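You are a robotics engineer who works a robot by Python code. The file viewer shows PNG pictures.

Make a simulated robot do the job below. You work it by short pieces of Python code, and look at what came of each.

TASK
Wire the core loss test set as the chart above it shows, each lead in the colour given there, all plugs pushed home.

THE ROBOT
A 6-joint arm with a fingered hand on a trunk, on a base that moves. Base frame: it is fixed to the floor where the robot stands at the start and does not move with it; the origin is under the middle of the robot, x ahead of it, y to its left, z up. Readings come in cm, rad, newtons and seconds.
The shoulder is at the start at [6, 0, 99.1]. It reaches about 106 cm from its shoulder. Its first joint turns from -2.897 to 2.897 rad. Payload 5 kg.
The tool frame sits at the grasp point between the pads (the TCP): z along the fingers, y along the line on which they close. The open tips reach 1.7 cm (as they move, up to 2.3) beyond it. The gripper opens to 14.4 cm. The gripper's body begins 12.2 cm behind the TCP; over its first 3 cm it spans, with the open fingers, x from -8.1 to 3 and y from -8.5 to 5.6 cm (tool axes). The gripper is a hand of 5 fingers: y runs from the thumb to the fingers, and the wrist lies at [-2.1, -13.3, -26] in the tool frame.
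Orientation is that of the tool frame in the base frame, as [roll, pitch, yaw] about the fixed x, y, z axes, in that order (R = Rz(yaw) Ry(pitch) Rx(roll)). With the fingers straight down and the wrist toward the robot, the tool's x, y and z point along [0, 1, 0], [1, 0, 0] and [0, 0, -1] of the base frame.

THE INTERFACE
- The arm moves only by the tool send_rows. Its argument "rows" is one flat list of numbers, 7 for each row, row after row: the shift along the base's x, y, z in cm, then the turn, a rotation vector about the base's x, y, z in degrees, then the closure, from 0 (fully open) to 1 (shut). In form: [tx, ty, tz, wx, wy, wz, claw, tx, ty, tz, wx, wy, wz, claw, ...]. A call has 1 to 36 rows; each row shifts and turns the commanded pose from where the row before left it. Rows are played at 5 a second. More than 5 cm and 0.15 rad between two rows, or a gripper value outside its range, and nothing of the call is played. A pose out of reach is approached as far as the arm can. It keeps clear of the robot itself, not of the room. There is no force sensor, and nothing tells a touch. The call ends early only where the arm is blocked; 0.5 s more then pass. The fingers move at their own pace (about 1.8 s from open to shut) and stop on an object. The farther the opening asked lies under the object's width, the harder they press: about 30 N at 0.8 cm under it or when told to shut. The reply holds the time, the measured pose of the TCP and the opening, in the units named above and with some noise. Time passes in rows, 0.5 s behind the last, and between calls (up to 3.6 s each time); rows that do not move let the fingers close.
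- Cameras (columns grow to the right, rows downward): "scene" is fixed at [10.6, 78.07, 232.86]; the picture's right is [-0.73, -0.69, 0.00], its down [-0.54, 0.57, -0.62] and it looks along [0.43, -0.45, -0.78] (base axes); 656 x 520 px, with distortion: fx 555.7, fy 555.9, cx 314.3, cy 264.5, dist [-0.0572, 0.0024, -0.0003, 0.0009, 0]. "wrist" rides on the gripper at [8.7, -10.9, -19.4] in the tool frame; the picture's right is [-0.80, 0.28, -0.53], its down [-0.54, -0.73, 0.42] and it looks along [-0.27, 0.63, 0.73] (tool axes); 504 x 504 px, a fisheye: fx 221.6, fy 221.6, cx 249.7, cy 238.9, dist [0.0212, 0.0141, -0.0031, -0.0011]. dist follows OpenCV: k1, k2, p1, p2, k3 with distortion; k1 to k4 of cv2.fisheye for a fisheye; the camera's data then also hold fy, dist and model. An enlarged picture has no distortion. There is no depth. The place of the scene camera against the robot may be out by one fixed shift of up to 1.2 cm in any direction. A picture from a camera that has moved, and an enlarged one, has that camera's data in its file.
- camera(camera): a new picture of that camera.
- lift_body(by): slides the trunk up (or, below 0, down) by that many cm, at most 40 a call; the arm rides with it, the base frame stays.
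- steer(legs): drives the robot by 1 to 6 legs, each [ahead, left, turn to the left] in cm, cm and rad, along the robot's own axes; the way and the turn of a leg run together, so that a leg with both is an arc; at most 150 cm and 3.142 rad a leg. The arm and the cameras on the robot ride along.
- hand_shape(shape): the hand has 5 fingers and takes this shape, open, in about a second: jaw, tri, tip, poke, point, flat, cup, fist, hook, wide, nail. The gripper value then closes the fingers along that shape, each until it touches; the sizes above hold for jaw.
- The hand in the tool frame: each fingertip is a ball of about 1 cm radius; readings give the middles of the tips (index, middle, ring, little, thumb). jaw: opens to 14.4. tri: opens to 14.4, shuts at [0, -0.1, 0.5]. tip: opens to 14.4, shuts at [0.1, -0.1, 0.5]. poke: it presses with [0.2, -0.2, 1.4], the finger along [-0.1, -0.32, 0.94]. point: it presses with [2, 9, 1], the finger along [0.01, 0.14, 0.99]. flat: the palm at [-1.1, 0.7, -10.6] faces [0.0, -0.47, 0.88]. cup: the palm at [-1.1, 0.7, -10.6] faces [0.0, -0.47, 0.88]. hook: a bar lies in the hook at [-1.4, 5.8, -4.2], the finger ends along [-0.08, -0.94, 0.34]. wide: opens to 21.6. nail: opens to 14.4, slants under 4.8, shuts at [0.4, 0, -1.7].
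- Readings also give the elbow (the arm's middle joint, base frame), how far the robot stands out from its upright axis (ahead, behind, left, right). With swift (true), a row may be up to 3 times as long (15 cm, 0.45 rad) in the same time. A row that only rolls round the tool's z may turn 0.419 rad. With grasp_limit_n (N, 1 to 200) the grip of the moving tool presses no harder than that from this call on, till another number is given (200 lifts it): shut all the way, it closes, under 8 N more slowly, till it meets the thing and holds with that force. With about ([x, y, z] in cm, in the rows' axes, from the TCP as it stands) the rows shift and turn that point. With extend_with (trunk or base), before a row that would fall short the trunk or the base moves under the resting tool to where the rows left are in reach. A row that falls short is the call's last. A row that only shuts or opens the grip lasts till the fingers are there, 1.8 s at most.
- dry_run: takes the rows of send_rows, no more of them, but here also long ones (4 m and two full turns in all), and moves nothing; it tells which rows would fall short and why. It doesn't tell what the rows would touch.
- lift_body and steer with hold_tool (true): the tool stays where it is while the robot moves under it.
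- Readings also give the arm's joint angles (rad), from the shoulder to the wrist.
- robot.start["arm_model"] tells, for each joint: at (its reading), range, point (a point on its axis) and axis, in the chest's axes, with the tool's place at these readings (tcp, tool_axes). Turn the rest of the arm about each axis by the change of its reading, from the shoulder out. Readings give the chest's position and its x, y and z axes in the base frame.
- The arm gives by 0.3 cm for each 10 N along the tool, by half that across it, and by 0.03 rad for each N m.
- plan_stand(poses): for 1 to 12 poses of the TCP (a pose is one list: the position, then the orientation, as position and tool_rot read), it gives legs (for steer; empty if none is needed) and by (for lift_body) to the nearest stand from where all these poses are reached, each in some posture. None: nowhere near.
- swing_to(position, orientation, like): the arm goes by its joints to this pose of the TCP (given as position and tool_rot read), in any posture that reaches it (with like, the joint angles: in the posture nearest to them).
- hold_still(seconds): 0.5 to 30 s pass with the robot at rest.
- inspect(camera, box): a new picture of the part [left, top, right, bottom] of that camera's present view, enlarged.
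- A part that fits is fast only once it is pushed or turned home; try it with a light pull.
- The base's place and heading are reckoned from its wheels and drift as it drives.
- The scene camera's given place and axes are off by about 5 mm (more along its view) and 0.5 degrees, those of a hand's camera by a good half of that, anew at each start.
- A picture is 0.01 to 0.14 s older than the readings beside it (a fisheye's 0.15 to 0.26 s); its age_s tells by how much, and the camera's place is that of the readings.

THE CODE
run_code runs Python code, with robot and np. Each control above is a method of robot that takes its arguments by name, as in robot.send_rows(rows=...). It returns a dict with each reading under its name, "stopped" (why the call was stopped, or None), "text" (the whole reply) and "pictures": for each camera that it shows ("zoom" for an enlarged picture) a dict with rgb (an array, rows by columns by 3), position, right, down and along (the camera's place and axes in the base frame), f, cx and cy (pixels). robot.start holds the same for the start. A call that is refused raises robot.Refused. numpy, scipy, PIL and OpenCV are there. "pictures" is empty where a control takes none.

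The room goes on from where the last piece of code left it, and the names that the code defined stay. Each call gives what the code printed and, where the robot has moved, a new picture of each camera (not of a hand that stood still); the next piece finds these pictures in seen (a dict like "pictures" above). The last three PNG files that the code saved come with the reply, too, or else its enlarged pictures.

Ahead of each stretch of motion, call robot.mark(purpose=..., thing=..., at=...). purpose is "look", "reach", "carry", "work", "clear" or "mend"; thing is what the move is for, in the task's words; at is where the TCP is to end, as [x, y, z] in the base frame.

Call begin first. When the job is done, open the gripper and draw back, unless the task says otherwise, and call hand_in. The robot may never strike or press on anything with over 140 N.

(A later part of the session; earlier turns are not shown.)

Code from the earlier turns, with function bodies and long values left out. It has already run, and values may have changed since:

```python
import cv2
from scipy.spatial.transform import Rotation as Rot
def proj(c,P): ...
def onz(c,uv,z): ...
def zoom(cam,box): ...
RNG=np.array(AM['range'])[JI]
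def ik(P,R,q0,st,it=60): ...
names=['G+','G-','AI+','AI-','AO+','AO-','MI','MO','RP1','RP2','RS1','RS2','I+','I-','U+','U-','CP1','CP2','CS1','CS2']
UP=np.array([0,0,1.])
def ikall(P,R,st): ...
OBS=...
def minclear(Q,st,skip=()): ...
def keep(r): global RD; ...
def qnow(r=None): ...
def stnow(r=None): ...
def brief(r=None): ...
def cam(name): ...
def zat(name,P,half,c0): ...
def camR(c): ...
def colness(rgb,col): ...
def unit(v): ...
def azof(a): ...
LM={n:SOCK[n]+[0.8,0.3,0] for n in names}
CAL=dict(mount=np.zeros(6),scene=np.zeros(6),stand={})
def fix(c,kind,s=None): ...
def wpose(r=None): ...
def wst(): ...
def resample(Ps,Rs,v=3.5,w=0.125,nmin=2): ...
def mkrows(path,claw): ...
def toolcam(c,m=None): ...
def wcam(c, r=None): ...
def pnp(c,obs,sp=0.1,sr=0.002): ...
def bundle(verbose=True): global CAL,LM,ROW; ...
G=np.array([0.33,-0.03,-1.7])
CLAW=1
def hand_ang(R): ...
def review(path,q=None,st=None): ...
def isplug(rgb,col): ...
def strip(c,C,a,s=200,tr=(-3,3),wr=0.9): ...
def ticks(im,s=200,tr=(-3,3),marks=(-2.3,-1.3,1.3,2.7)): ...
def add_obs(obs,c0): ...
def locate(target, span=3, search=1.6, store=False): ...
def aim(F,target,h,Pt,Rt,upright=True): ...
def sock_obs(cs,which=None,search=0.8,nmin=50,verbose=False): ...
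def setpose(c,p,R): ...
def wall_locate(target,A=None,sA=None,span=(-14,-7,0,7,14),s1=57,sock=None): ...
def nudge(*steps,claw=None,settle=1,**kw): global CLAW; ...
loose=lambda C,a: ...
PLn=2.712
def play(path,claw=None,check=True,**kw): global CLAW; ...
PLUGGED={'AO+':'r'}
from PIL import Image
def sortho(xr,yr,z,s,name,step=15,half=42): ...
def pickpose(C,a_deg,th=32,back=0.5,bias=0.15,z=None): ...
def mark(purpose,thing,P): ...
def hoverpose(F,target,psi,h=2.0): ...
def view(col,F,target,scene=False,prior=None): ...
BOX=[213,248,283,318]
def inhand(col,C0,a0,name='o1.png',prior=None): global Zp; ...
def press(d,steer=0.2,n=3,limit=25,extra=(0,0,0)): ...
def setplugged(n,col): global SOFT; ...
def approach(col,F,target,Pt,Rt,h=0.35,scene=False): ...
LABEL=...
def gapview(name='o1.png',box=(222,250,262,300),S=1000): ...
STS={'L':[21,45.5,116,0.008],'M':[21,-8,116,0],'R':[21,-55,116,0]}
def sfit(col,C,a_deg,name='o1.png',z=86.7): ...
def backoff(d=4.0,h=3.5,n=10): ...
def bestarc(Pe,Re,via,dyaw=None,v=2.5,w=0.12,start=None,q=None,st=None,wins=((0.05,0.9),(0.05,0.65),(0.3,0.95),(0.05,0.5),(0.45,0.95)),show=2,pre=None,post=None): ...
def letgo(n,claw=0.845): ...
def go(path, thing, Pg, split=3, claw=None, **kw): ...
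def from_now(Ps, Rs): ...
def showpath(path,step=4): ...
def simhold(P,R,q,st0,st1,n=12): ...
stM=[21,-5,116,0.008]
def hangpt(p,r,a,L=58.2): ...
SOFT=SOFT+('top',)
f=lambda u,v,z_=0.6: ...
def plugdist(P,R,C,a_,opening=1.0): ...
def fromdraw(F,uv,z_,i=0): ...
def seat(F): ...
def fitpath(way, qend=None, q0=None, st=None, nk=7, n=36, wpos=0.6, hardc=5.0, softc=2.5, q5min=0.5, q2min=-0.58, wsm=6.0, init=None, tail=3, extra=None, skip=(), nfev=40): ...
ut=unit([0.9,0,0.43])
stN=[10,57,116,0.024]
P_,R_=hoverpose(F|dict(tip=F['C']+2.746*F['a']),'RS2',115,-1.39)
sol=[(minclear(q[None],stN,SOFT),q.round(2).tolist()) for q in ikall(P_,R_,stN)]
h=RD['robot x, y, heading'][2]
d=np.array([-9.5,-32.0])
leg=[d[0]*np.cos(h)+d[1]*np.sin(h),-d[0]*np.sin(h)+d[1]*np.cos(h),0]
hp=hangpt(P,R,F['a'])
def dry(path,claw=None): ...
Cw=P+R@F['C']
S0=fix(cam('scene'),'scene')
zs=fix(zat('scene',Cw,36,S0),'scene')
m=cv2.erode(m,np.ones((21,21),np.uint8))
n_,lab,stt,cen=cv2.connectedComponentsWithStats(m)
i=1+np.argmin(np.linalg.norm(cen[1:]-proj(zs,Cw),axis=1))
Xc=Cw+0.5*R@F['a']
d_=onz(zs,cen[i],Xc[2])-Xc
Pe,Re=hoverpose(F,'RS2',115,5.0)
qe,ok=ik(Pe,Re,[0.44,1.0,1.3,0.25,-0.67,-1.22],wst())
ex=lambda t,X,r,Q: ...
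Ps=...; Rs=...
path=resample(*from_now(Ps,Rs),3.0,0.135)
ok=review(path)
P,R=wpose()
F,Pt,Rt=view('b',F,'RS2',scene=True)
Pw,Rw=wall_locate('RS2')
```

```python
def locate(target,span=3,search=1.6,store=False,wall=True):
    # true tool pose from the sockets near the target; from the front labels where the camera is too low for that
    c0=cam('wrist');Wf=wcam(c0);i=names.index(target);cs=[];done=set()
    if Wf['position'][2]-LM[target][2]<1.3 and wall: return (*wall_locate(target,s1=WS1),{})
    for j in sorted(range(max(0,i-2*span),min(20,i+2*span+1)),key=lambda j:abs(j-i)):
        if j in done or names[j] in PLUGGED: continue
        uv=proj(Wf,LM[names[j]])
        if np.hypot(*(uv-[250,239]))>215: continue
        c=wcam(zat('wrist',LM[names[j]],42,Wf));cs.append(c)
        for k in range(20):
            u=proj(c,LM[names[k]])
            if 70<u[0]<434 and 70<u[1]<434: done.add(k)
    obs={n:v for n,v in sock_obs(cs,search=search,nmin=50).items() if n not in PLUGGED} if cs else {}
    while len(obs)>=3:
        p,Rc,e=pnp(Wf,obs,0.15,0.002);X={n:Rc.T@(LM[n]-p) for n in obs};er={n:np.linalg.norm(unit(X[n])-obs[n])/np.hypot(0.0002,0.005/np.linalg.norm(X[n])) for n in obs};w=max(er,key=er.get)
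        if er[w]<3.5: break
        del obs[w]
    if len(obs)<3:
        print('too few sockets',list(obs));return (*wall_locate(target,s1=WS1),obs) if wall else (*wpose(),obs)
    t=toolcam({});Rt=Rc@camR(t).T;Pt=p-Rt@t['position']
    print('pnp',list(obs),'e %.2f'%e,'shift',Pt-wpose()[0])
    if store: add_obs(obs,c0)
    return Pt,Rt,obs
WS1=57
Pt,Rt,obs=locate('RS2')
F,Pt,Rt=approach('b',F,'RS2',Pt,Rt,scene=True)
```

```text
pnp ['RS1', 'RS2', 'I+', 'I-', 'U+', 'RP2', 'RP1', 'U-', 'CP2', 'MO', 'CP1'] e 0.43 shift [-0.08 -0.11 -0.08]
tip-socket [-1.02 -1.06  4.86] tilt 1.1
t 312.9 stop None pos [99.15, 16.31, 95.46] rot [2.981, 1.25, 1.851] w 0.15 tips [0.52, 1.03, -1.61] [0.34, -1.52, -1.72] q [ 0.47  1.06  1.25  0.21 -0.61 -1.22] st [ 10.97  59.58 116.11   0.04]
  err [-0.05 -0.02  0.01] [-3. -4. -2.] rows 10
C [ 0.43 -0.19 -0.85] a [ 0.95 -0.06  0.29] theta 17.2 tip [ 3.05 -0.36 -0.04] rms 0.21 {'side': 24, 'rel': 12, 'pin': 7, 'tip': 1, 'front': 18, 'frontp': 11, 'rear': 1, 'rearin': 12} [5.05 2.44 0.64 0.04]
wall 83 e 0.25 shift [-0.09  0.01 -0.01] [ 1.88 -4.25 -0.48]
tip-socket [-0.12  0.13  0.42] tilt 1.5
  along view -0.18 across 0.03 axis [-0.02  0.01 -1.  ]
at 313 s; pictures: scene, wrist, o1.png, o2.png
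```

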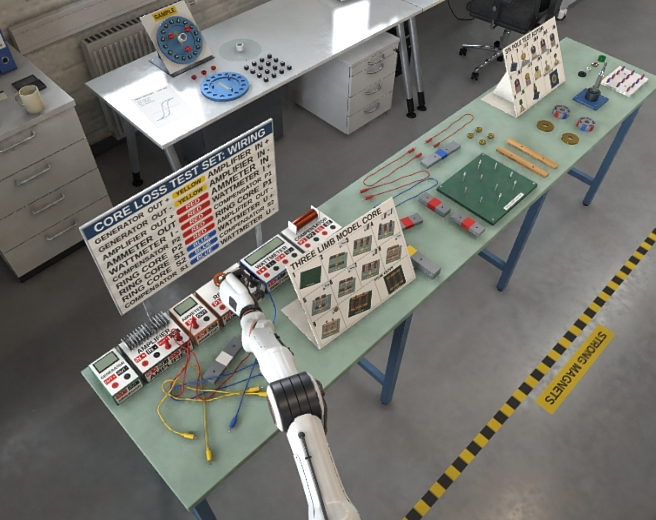

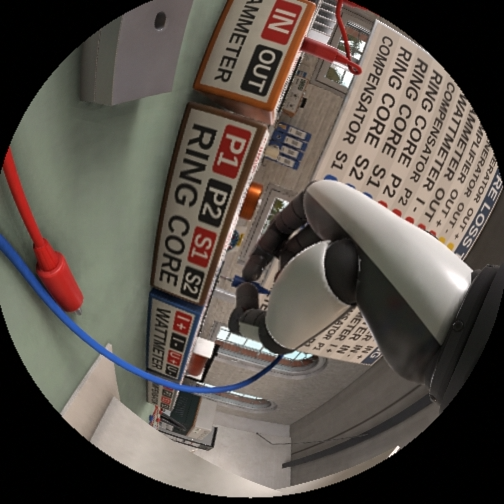

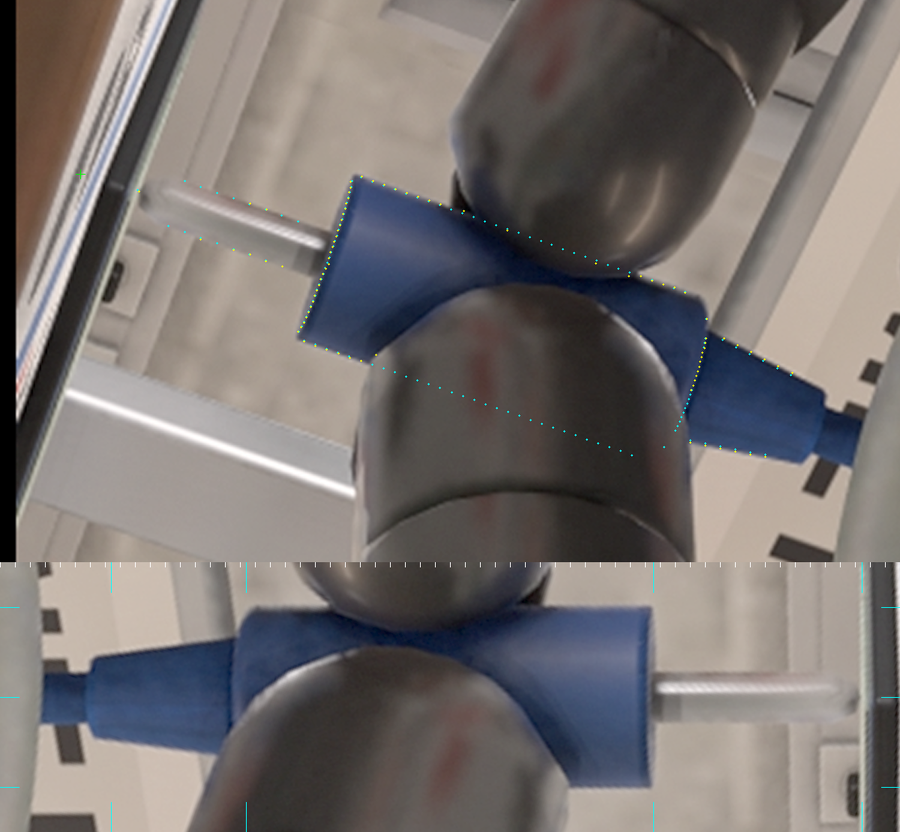

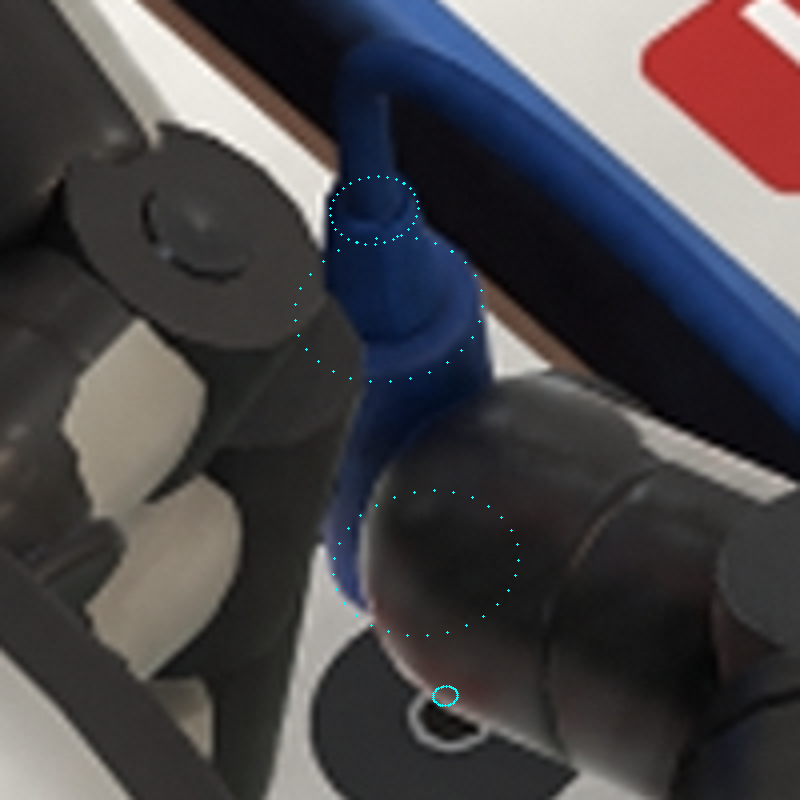

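```python
def enter(col,F,target,Pt,Rt,deep=0.85,scene=False,upright=1.0,off=(0,0,0)):
    Pn,Rn=aim(F,target,0.15,Pt,Rt,upright);Pn=Pn+np.array(off);mark('work','plug into '+LABEL[target],Pn-[0,0,1.54]);d=deep+0.15
    path=[(Pn,Rn),(Pn-[0,0,0.1*d],Rn),(Pn-[0,0,0.4*d],Rn),(Pn-[0,0,0.7*d],Rn),(Pn-[0,0,d],Rn),(Pn-[0,0,d],Rn)];play(path,1.0)
    return view(col,F,target,scene)
F,Pt,Rt=enter('b',F,'RS2',Pt,Rt,scene=True,upright=0.7)
```

```text
tip-socket [-0.12  0.13  0.42] tilt 1.5
t 314.6 stop None pos [99.07, 16.26, 94.27] rot [2.965, 1.26, 1.837] w 0.17 tips [0.52, 1.03, -1.61] [0.14, -1.48, -1.69] q [ 0.47  1.09  1.24  0.21 -0.64 -1.21] st [ 10.93  59.59 116.11   0.04]
  err [-0.15  0.06  0.06] [1. 8. 1.] rows 6
C [ 0.31 -0.16 -0.87] a [ 0.96 -0.07  0.26] theta 15.3 tip [ 2.95 -0.35 -0.14] rms 0.16 {'side': 27, 'rel': 11, 'pin': 5, 'tip': 0, 'front': 18, 'frontp': 11, 'rear': 1, 'rearin': 13} [ 4.45 -1.69  1.3   0.03]
wall 81 e 0.29 shift [ 0.06 -0.07  0.15] [ 0.67 -1.35 -1.09]
tip-socket [-0.05  0.04 -0.51] tilt 2.4
  along view -0.06 across -0.00 axis [-0.03  0.03 -1.  ]
at 315 s; pictures: scene, wrist, o1.png, o2.png
```

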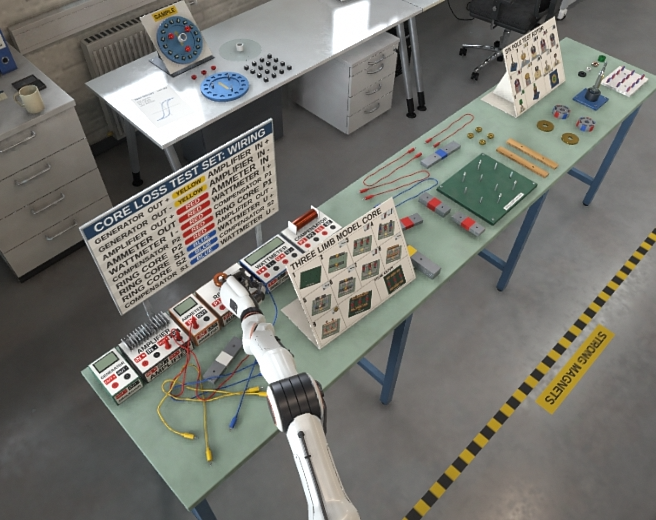

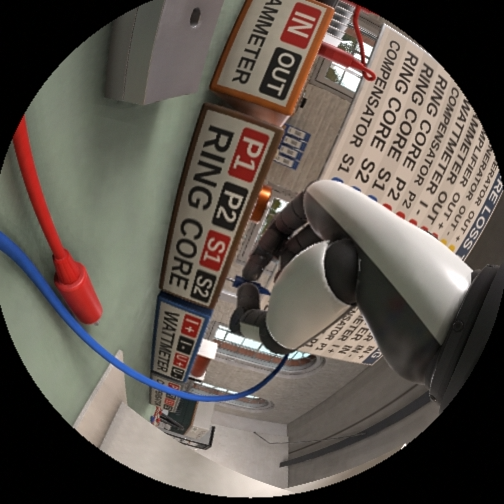

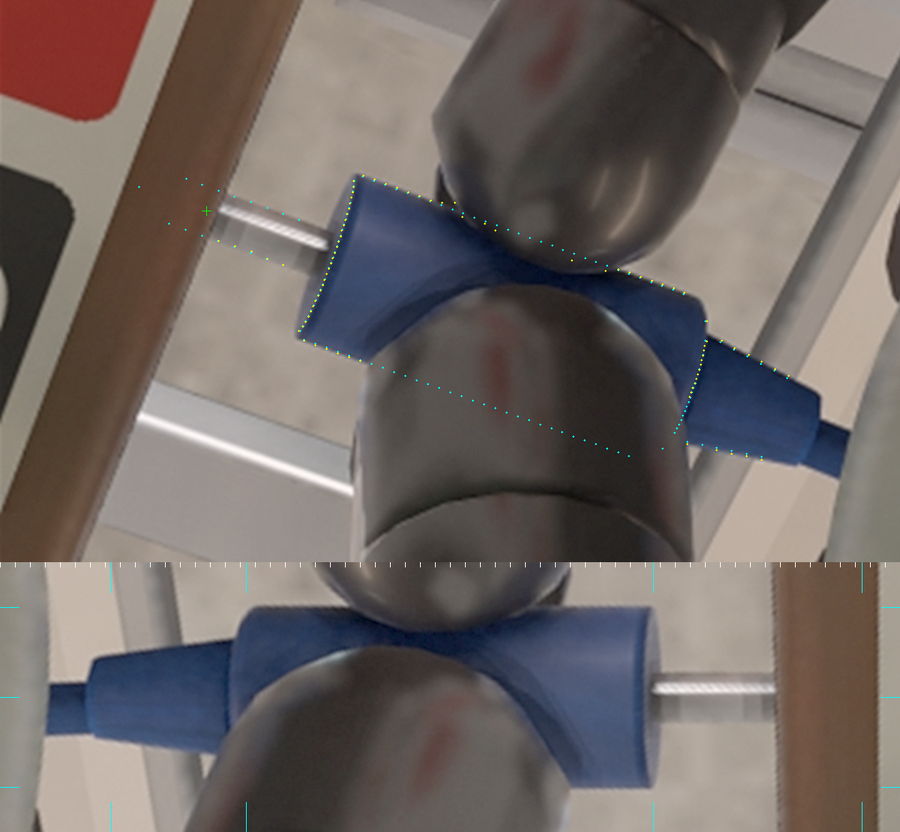

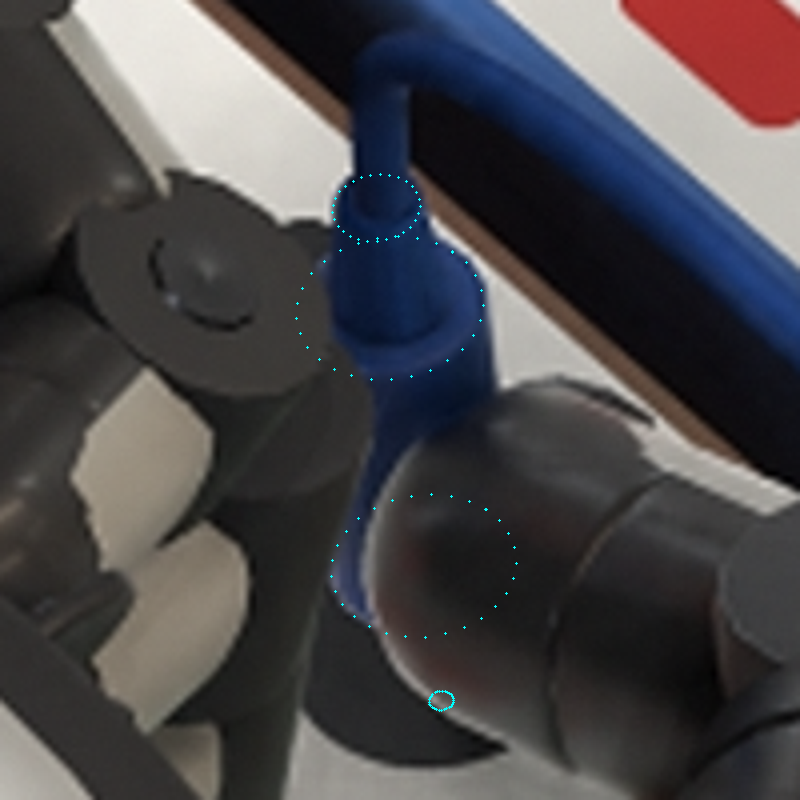

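```python
press(1.05,0.08,n=4,extra=(-0.08,0.11,0))
F,Pt,Rt=view('b',F,'RS2',scene=True,prior=loose)
```

```text
t 315.9 stop None pos [98.99, 16.36, 93.74] rot [2.959, 1.265, 1.831] w 0.02 tips [0.51, 0.98, -1.51] [0.16, -1.38, -1.81] q [ 0.47  1.1   1.24  0.22 -0.66 -1.21] st [ 10.73  59.72 116.08   0.04]
C [ 0.19 -0.15 -0.91] a [ 0.96 -0.02  0.29] theta 17.0 tip [ 2.81 -0.22 -0.11] rms 0.22 {'side': 22, 'rel': 12, 'pin': 0, 'tip': 0, 'front': 17, 'frontp': 11, 'rear': 1, 'rearin': 13} [ 4.04  0.    1.56 -0.04]
wall 81 e 0.26 shift [-0.02 -0.14  0.07] [ 1.83 -0.67 -0.82]
tip-socket [-0.05  0.04 -0.99] tilt 1.8
  along view -0.07 across 0.00 axis [ 0.03  0.02 -1.  ]
at 316 s; pictures: scene, wrist, o1.png, o2.png
```

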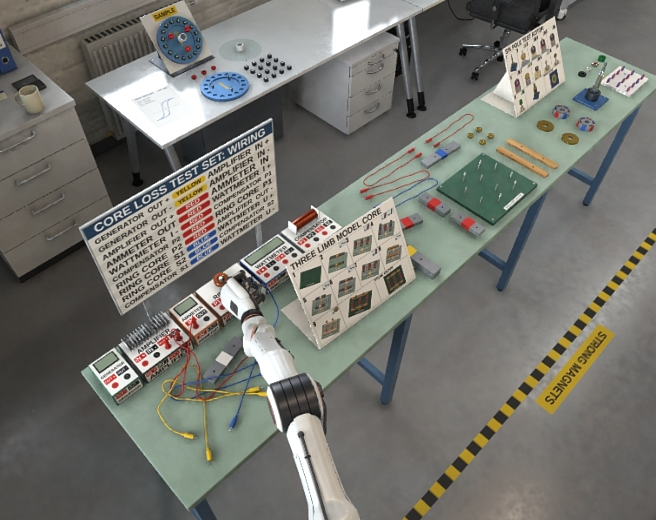

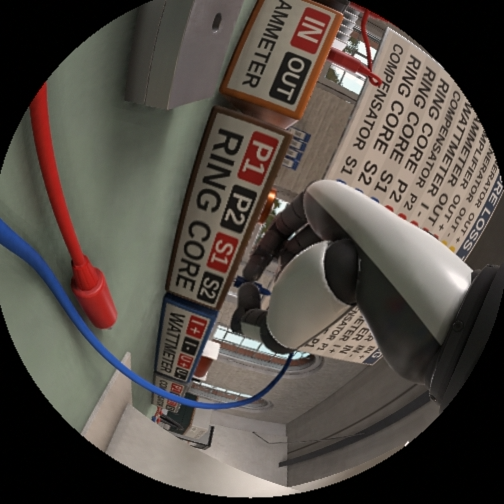

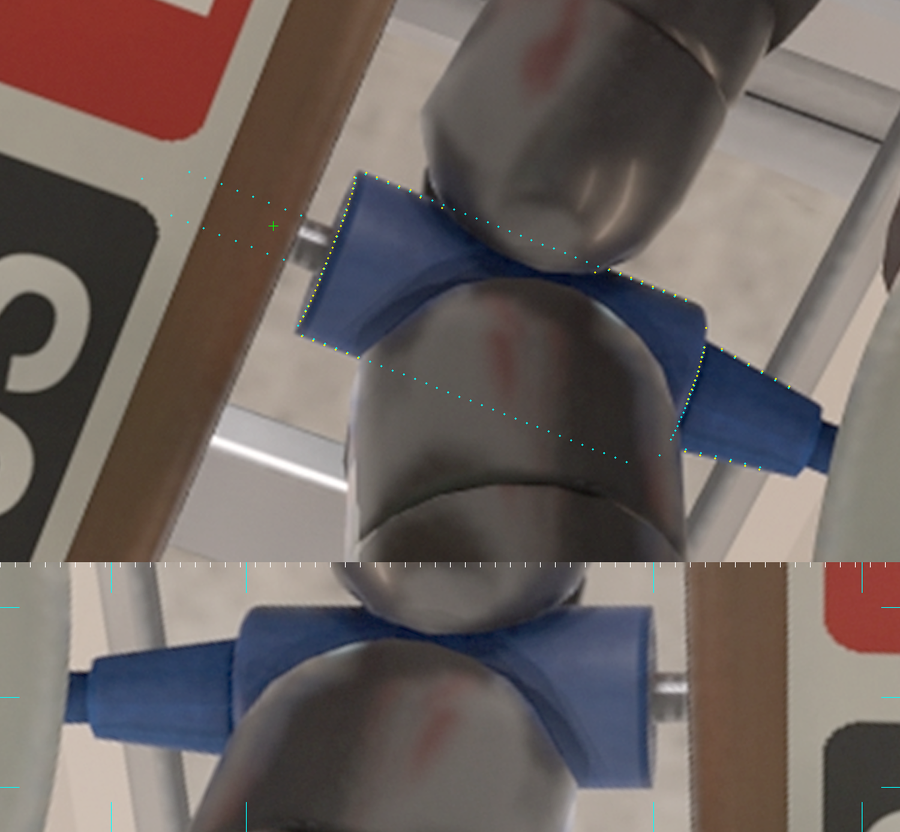

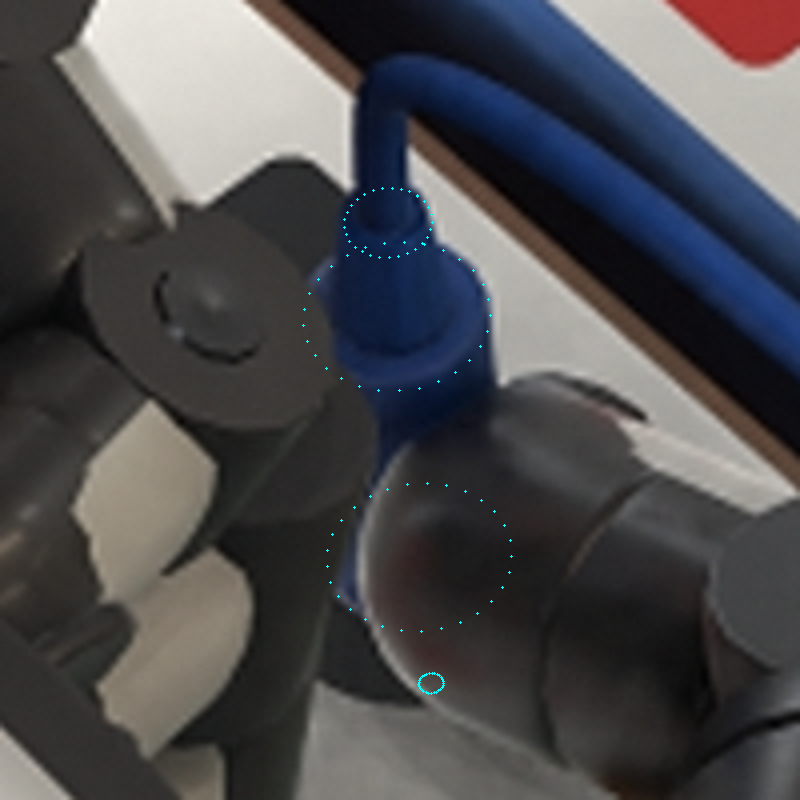

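```python
press(0.55,0.0,n=3,limit=30,extra=(0.10,0.07,0))
F,Pt,Rt=view('b',F,'RS2',scene=False,prior=loose);seat(F)
gapview('o2.png',(200,235,300,335),800);
```

```text
t 317.0 stop None pos [99.01, 16.44, 93.22] rot [2.965, 1.266, 1.839] w 0.01 tips [0.51, 0.98, -1.51] [0.16, -1.38, -1.81] q [ 0.47  1.11  1.23  0.22 -0.66 -1.21] st [ 10.71  59.71 116.07   0.04]
C [-0.31  0.26 -0.39] a [0.94 0.03 0.34] theta 19.9 tip [2.27 0.35 0.55] rms 0.36 {'side': 13, 'rel': 12, 'pin': 1, 'tip': 0, 'front': 16, 'frontp': 8, 'rear': 0, 'rearin': 0} [-0.19 -0.62 -0.78 -0.02]
wall 81 e 0.27 shift [ 0.01 -0.2   0.15] [-0.37 -2.08  0.28]
tip-socket [ 0.82 -0.44 -1.08] tilt 5.4
  along view 0.91 across 0.16 axis [ 0.09 -0.01 -1.  ]
tips along/perp (index, thumb) [0.41, 1.34, -0.1, 1.5]
at 317 s; pictures: scene, wrist, o1.png, o2.png
```

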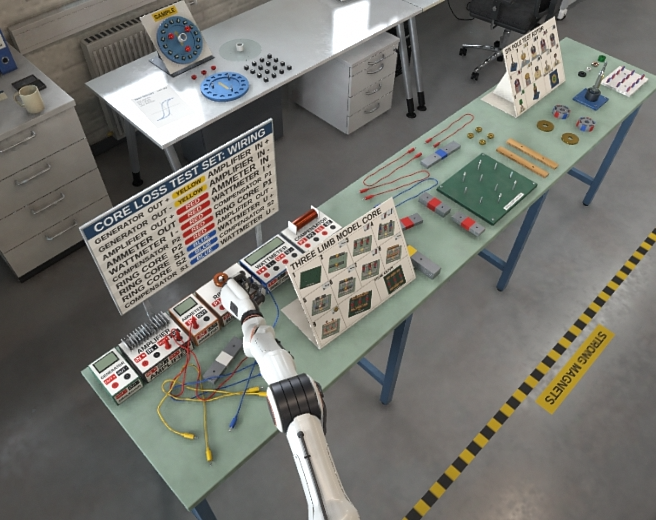

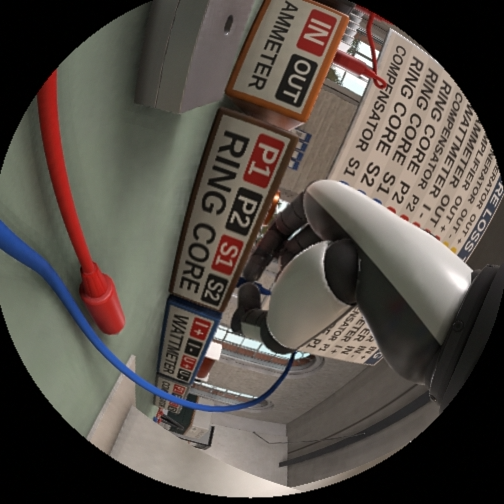

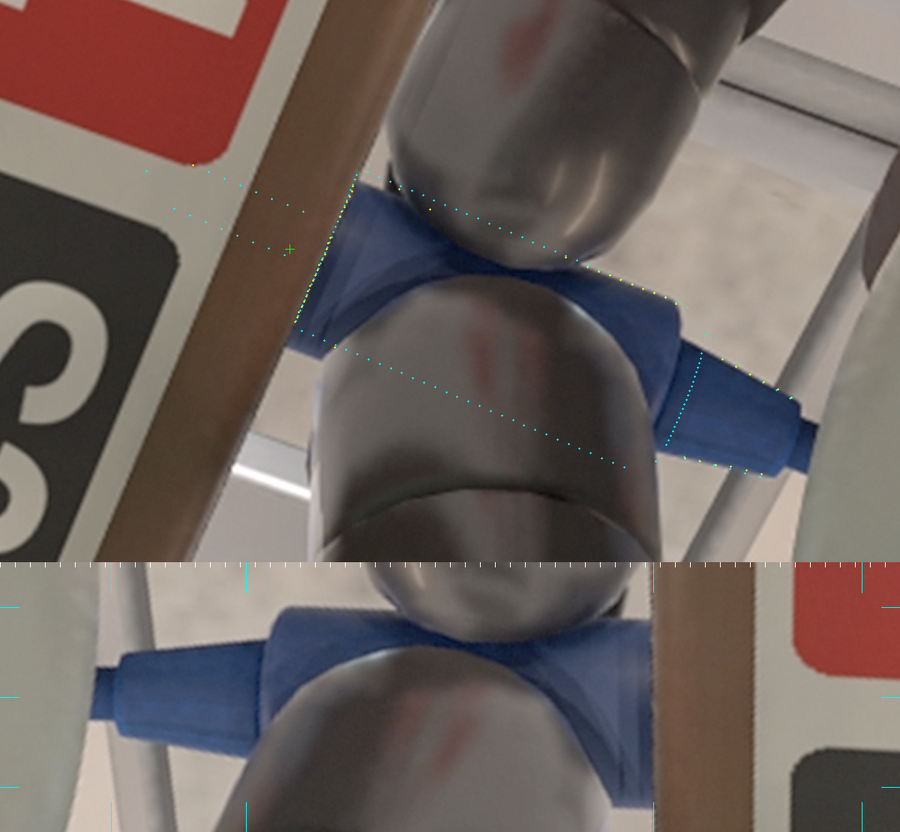

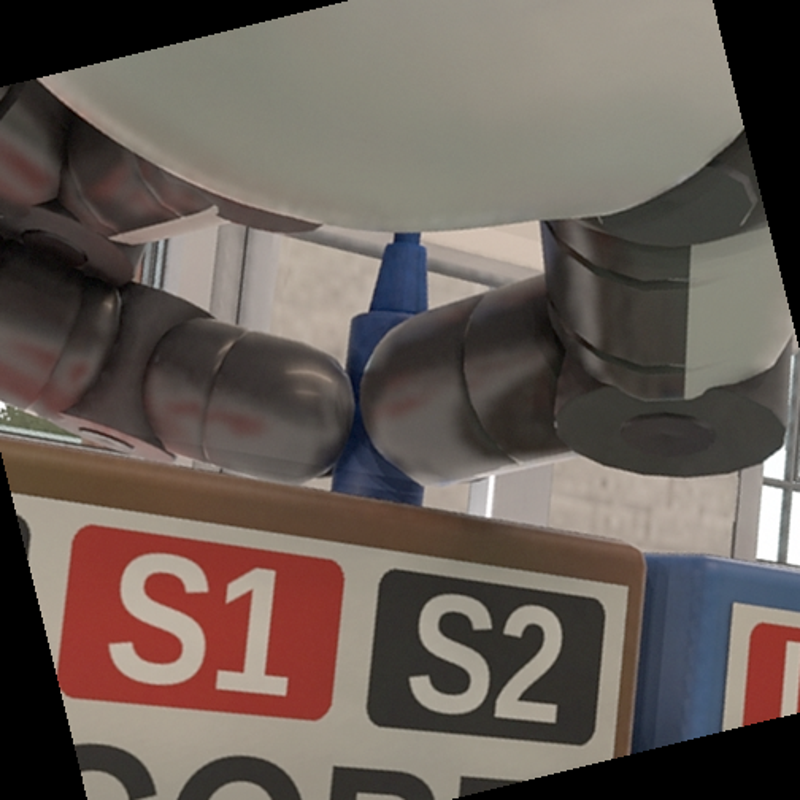

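```python
def topheight(target,col,name='o1.png'):
    Pt,Rt,_=locate(target);z=zoom('wrist',BOX);c=toolcam(z);c=setpose(c,Pt+Rt@c['position'],Rt@camR(c));C=LM[target]+[0,0,PLn/2]
    im=strip(c,C,-UP);Image.fromarray(ticks((255*(im/255.)**0.6).astype(np.uint8),marks=(-PLn/2-.9,-PLn/2,PLn/2))).save(name)
    m=np.array([[isplug(p,col) for p in row] for row in im[::4,::2].astype(float)]);w=m.sum(0)*0.02;t=-3+np.arange(len(w))*0.01
    i=np.argmax((w>0.45)&(t>-2.8));print('relief top at %.2f over the socket (home 3.61)'%(PLn/2-t[i]))
topheight('RS2','b')
```

```text
wall 81 e 0.26 shift [ 0.01 -0.2   0.15] [-0.32 -2.17  0.22]
relief top at 3.72 over the socket (home 3.61)
at 317 s; pictures: o1.png
```

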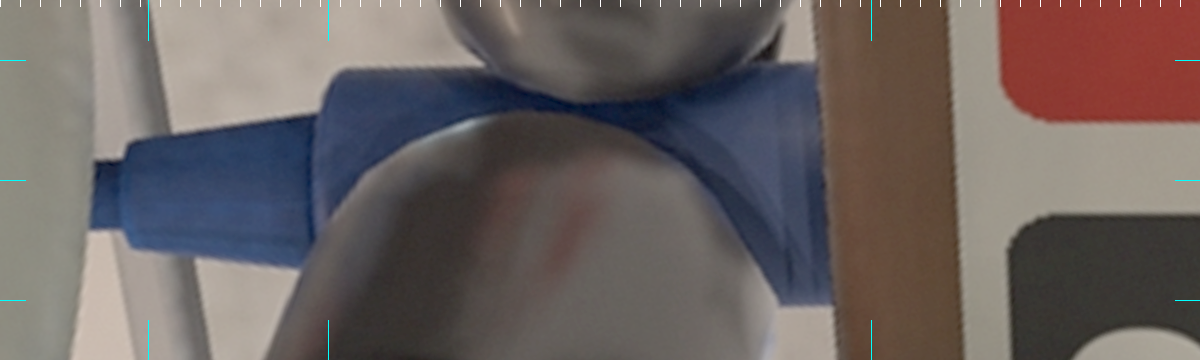

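```python
def topheight(target,col,name='o1.png',verbose=True):
    Pt,Rt,_=locate(target);z=zoom('wrist',BOX);c=toolcam(z);c=setpose(c,Pt+Rt@c['position'],Rt@camR(c));C=LM[target]+[0,0,PLn/2]
    im=strip(c,C,-UP);Image.fromarray(ticks((255*(im/255.)**0.6).astype(np.uint8),marks=(-PLn/2-.9,-PLn/2,PLn/2))).resize((900,270)).save(name)
    m=np.array([[isplug(p,col) for p in row] for row in im[::4,::2].astype(float)]);w=m.sum(0)*0.02;t=-3+np.arange(len(w))*0.01
    i=np.argmax((w>0.45)&(t>-2.8));d=C+[0,0,2.25]-c['position'];el=abs(d[2])/np.linalg.norm(d);gap=PLn/2-t[i]-3.64-0.3*el;print('gap by the top end %.2f'%gap);return gap
nudge([0,0.0,0.55],[0,0,0.45],claw=1.0,settle=1)
topheight('RS2','b')
sortho((56,104),(8,72),86.5,18,'o2.png');
```

```text
t 317.8 stop None pos [98.98, 16.29, 93.31] rot [2.981, 1.259, 1.854] w 0.0 tips [0.51, 0.98, -1.51] [0.16, -1.38, -1.81] q [ 0.47  1.1   1.24  0.22 -0.65 -1.21] st [ 10.86  59.49 116.07   0.04]
wall 81 e 0.30 shift [ 0.02 -0.04  0.08] [ 0.01 -2.98  0.21]
gap by the top end 0.03
at 318 s; pictures: scene, wrist, o1.png, o2.png
```

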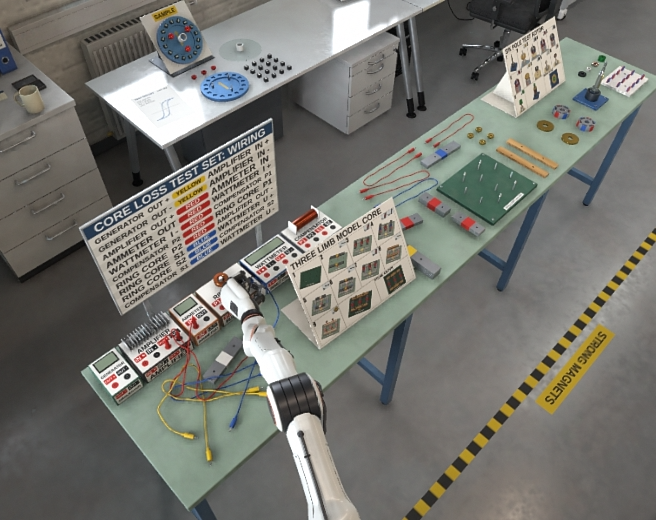

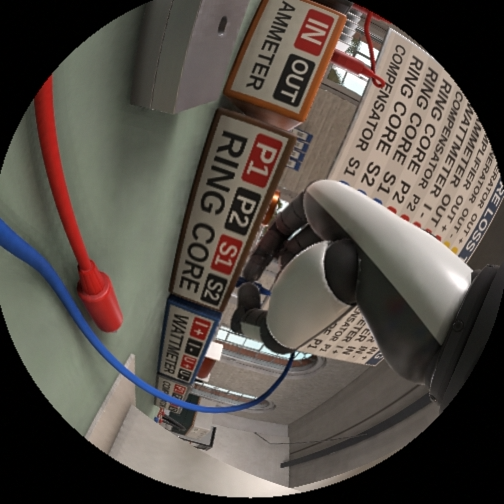

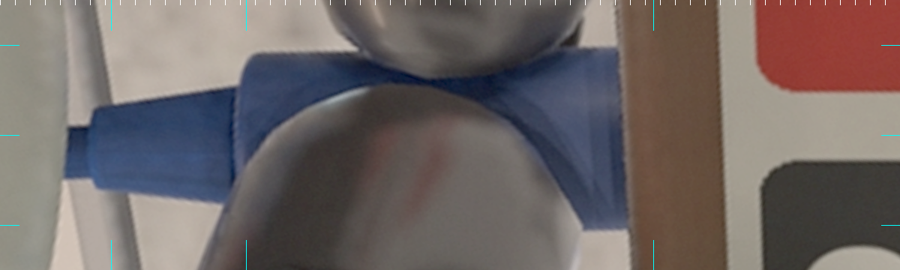

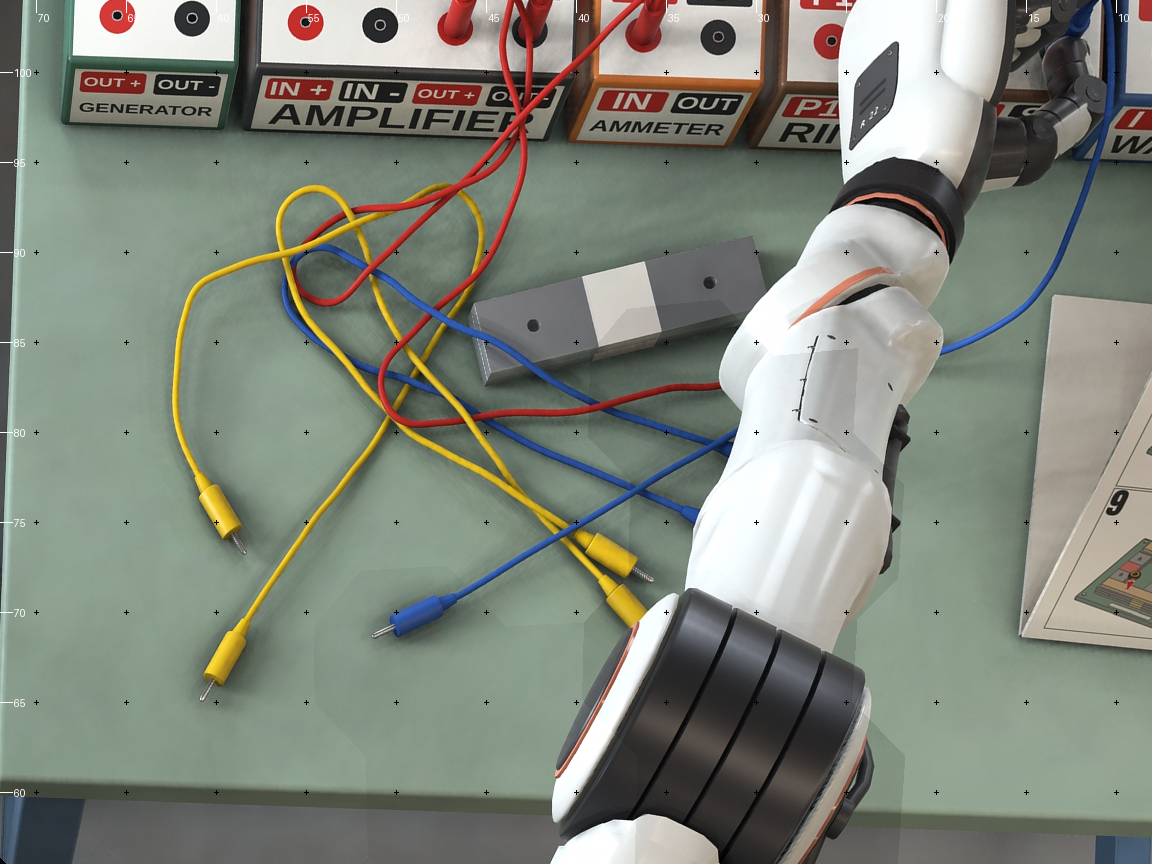

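```python
setplugged('RS2','b')
Fb=sfit('b',(69.8,48.9),114)
Pg,Rg=pickpose(Fb['C'],azof(Fb['a']),29,0.5,0.0)
letgo('RS2')
pre=backoff(4,4);path=bestarc(Pg+[0,-1.5,7],Rg,[pre[0][-1]+[-4,5,10],Pg+[3,-5,20]],pre=pre,v=3.5,w=0.135)
assert dry(path)
go(path,'other plug of the blue lead',Pg)
stM=[21,-10,116,0.015];qM=simhold(*wpose(),qnow(),wst(),stM)
```

```text
b [69.7  48.91 86.7 ] az 115.4 [68] [0.64]
t 319.5 stop None pos [99.01, 16.4, 93.42] rot [2.97, 1.262, 1.842] w 2.19 tips [0.38, 2.22, -1.58] [0.33, -2.33, -1.74] q [ 0.47  1.1   1.24  0.22 -0.66 -1.21] st [ 10.82  59.52 116.09   0.04]
-3.33 (0.05, 0.5) (0.45, 0.95) 25 9.4 6.2 1.11 0.14 0.45
-3.34 (0.05, 0.65) (0.45, 0.95) 25 9.4 6.2 1.11 0.14 0.45
ok True 25 / 25 qend [ 0.61  0.67  1.7  -1.84 -1.25  2.01] min|q5| 0.14 maxstep [0.03 0.09 0.11 1.08 0.18 1.11] lim 0.45 {'boxes': 0.9, 'bench': 2.7, 'bar': 4.2, 'toroid': 2.1, 'pMI': 6.9, 'top': 4.7, 'pRS2': 0.3}
would fall short: row 14, 15 (row 14: the arm can't take that pose from this posture; short by 0.4 cm and 0.035 rad; another posture of the arm reaches the last pose; with extend_with the robot looks for a place from which the rows are in reach)
fingertips at the last pose, as now bent (base frame): [[71.9, 48.8, 94.5], [71.2, 44.1, 98.3], [72.0, 41.5, 98.4], [72.7, 39.7, 98.2], [67.9, 46.6, 94.6]
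Traceback (most recent call last):
  File "code188", line 6, in <module>
    assert dry(path)
           ~~~^^^^^^
AssertionError
at 320 s; pictures: scene, wrist, o1.png
```

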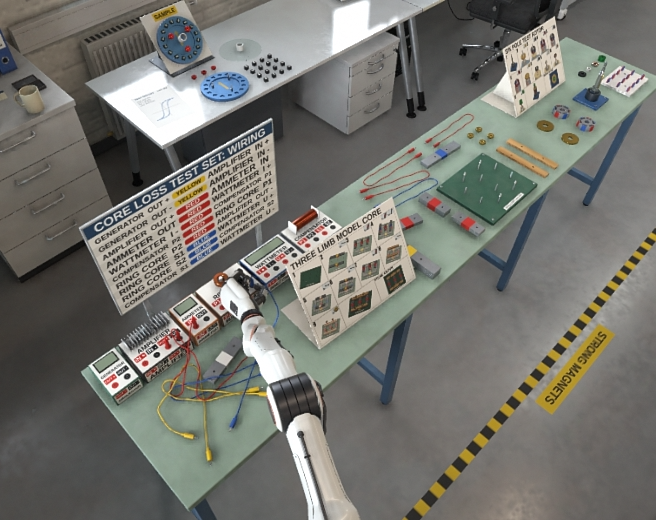

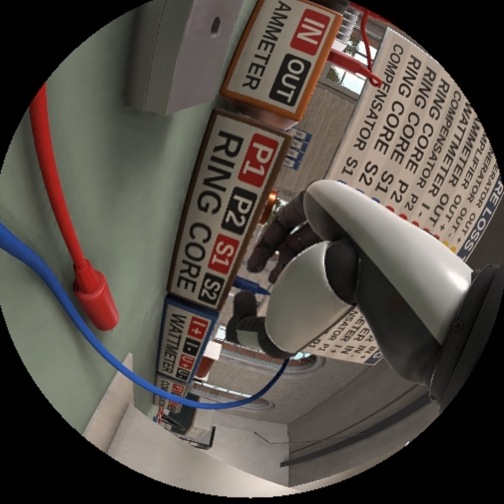

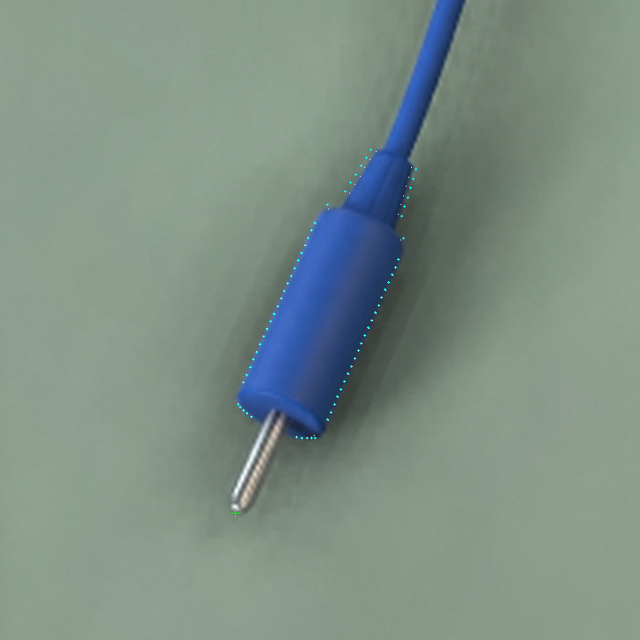

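```python
s=robot.camera(camera='scene');Image.fromarray(s['pictures']['scene']['rgb']).resize((1312,1040),Image.LANCZOS).save('o1.png')
s=robot.camera(camera='wrist');Image.fromarray(s['pictures']['wrist']['rgb']).resize((1008,1008),Image.LANCZOS).save('o2.png')
sortho((55,110),(5,70),86.5,18,'o3.png')
print({k:(v[0].round(1),np.round(v[2],1)) for k,v in OBS.items()},SOFT)
print(STS,wst(),stnow(),qnow(),RNG)
print({n:LM[n].round(1) for n in names})
print(Fb['C'],Fb['a'],Pg,hand_ang(Rg),G)
```

```text
{'chart': (array([111.6,  53. ,  99.8]), array([61. , 40. ,  1.5])), 'card': (array([68.7, 15.7, 86.2]), array([42.2, 30.6,  0.5])), 'boxes': (array([97.2, 68.5, 86. ]), array([91., 13.,  6.])), 'bench': (array([60.5, 73. , 80. ]), array([245.2,  53. ,   6. ])), 'bar': (array([81.2, 45.5, 86. ]), array([15.7,  4.1,  2.2])), 'bar2': (array([ 92. , -71.5,  86. ]), array([20.1,  4. ,  2.5])), 'bar3': (array([ 71., -54.,  86.]), array([ 5. , 13. ,  2.5])), 'plate': (array([ 57., -63.,  86.]), array([31., 24.,  7.])), 'sink': (array([105.4,  56.5,  91. ]), array([14.2,  3.5,  3.4])), 'toroid': (array([104.2,  23.6,  91. ]), array([4.2, 4.2, 3.2])), 'coil': (array([102.9,  -8.7,  91. ]), array([12.5,  3.5,  4.4])), 'cardfoot': (array([68.7, 15.7, 85. ]), array([42.2, 18.6,  1.3])), 'pAO+': (array([98.4, 47.3, 92. ]), array([1.2, 1.2, 6. ])), 'pAO-': (array([98.3, 43.3, 92. ]), array([1.2, 1.2, 6. ])), 'pMI': (array([98.1, 37.2, 92. ]), array([1.2, 1.2, 6. ])), 'leg': (array([62.5, 64.5,  0. ]), array([ 6.,  6., 84.])), 'endframe': (array([62.5, 63.5, 10. ]), array([47.,  6., 74.])), 'floor': (array([-200., -300.,   -5.]), array([500., 600.,   5.])), 'top': (array([60.6, 71.9, 81. ]), array([230.1,  50. ,   3. ])), 'cab': (array([-50., 179.,   0.]), array([215.,  60., 115.])), 'pRS2':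 (array([97.2, 15.1, 92. ]), array([1.2, 1.2, 6. ]))} ('bench', 'boxes', 'sink', 'toroid', 'coil', 'bar', 'bar2', 'bar3', 'cardfoot', 'pAO+', 'pAO-', 'pMI', 'floor', 'top', 'pRS2')
{'L': [21, 45.5, 116, 0.008], 'M': [21, -8, 116, 0], 'R': [21, -55, 116, 0]} [np.float64(11.024800439279673), np.float64(60.128342547293656), np.float64(116.00069192243359), np.float64(0.016897397559334268)] [10.82, 59.52, 116.09, np.float64(0.03820815497552125)] [ 0.47  1.1   1.24  0.22 -0.66 -1.21] [[-2.86  2.86]
 [-1.47  2.06]
 [ 0.03  2.57]
 [-2.86  2.86]
 [-2.86  2.86]
 [-3.    3.  ]]
{'G+': array([99.6, 66. , 92. ]), 'G-': array([99.5, 62. , 92. ]), 'AI+': array([99.3, 55.9, 92. ]), 'AI-': array([99.1, 51.9, 92. ]), 'AO+': array([99. , 47.9, 92. ]), 'AO-': array([98.8, 43.9, 92. ]), 'MI': array([98.6, 37.8, 92. ]), 'MO': array([98.5, 33.8, 92. ]), 'RP1': array([98.3, 27.7, 92. ]), 'RP2': array([98.1, 23.7, 92. ]), 'RS1': array([98. , 19.7, 92. ]), 'RS2': array([97.8, 15.7, 92. ]), 'I+': array([97.6,  9.7, 92. ]), 'I-': array([97.5,  5.7, 92. ]), 'U+': array([97.3,  1.7, 92. ]), 'U-': array([97.2, -2.3, 92. ]), 'CP1': array([97. , -8.4, 92. ]), 'CP2': array([ 96.8, -12.4,  92. ]), 'CS1': array([ 96.7, -16.4,  92. ]), 'CS2': array([ 96.6, -20.4,  92. ])}
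[69.7  48.91 86.7 ] [-0.43  0.9   0.  ] [69.69 48.93 85.82] (np.float64(115.37851594668071), np.float64(29.000000000000004)) [ 0.33 -0.03 -1.7 ]
at 320 s; pictures: o1.png, o2.png, o3.png
```

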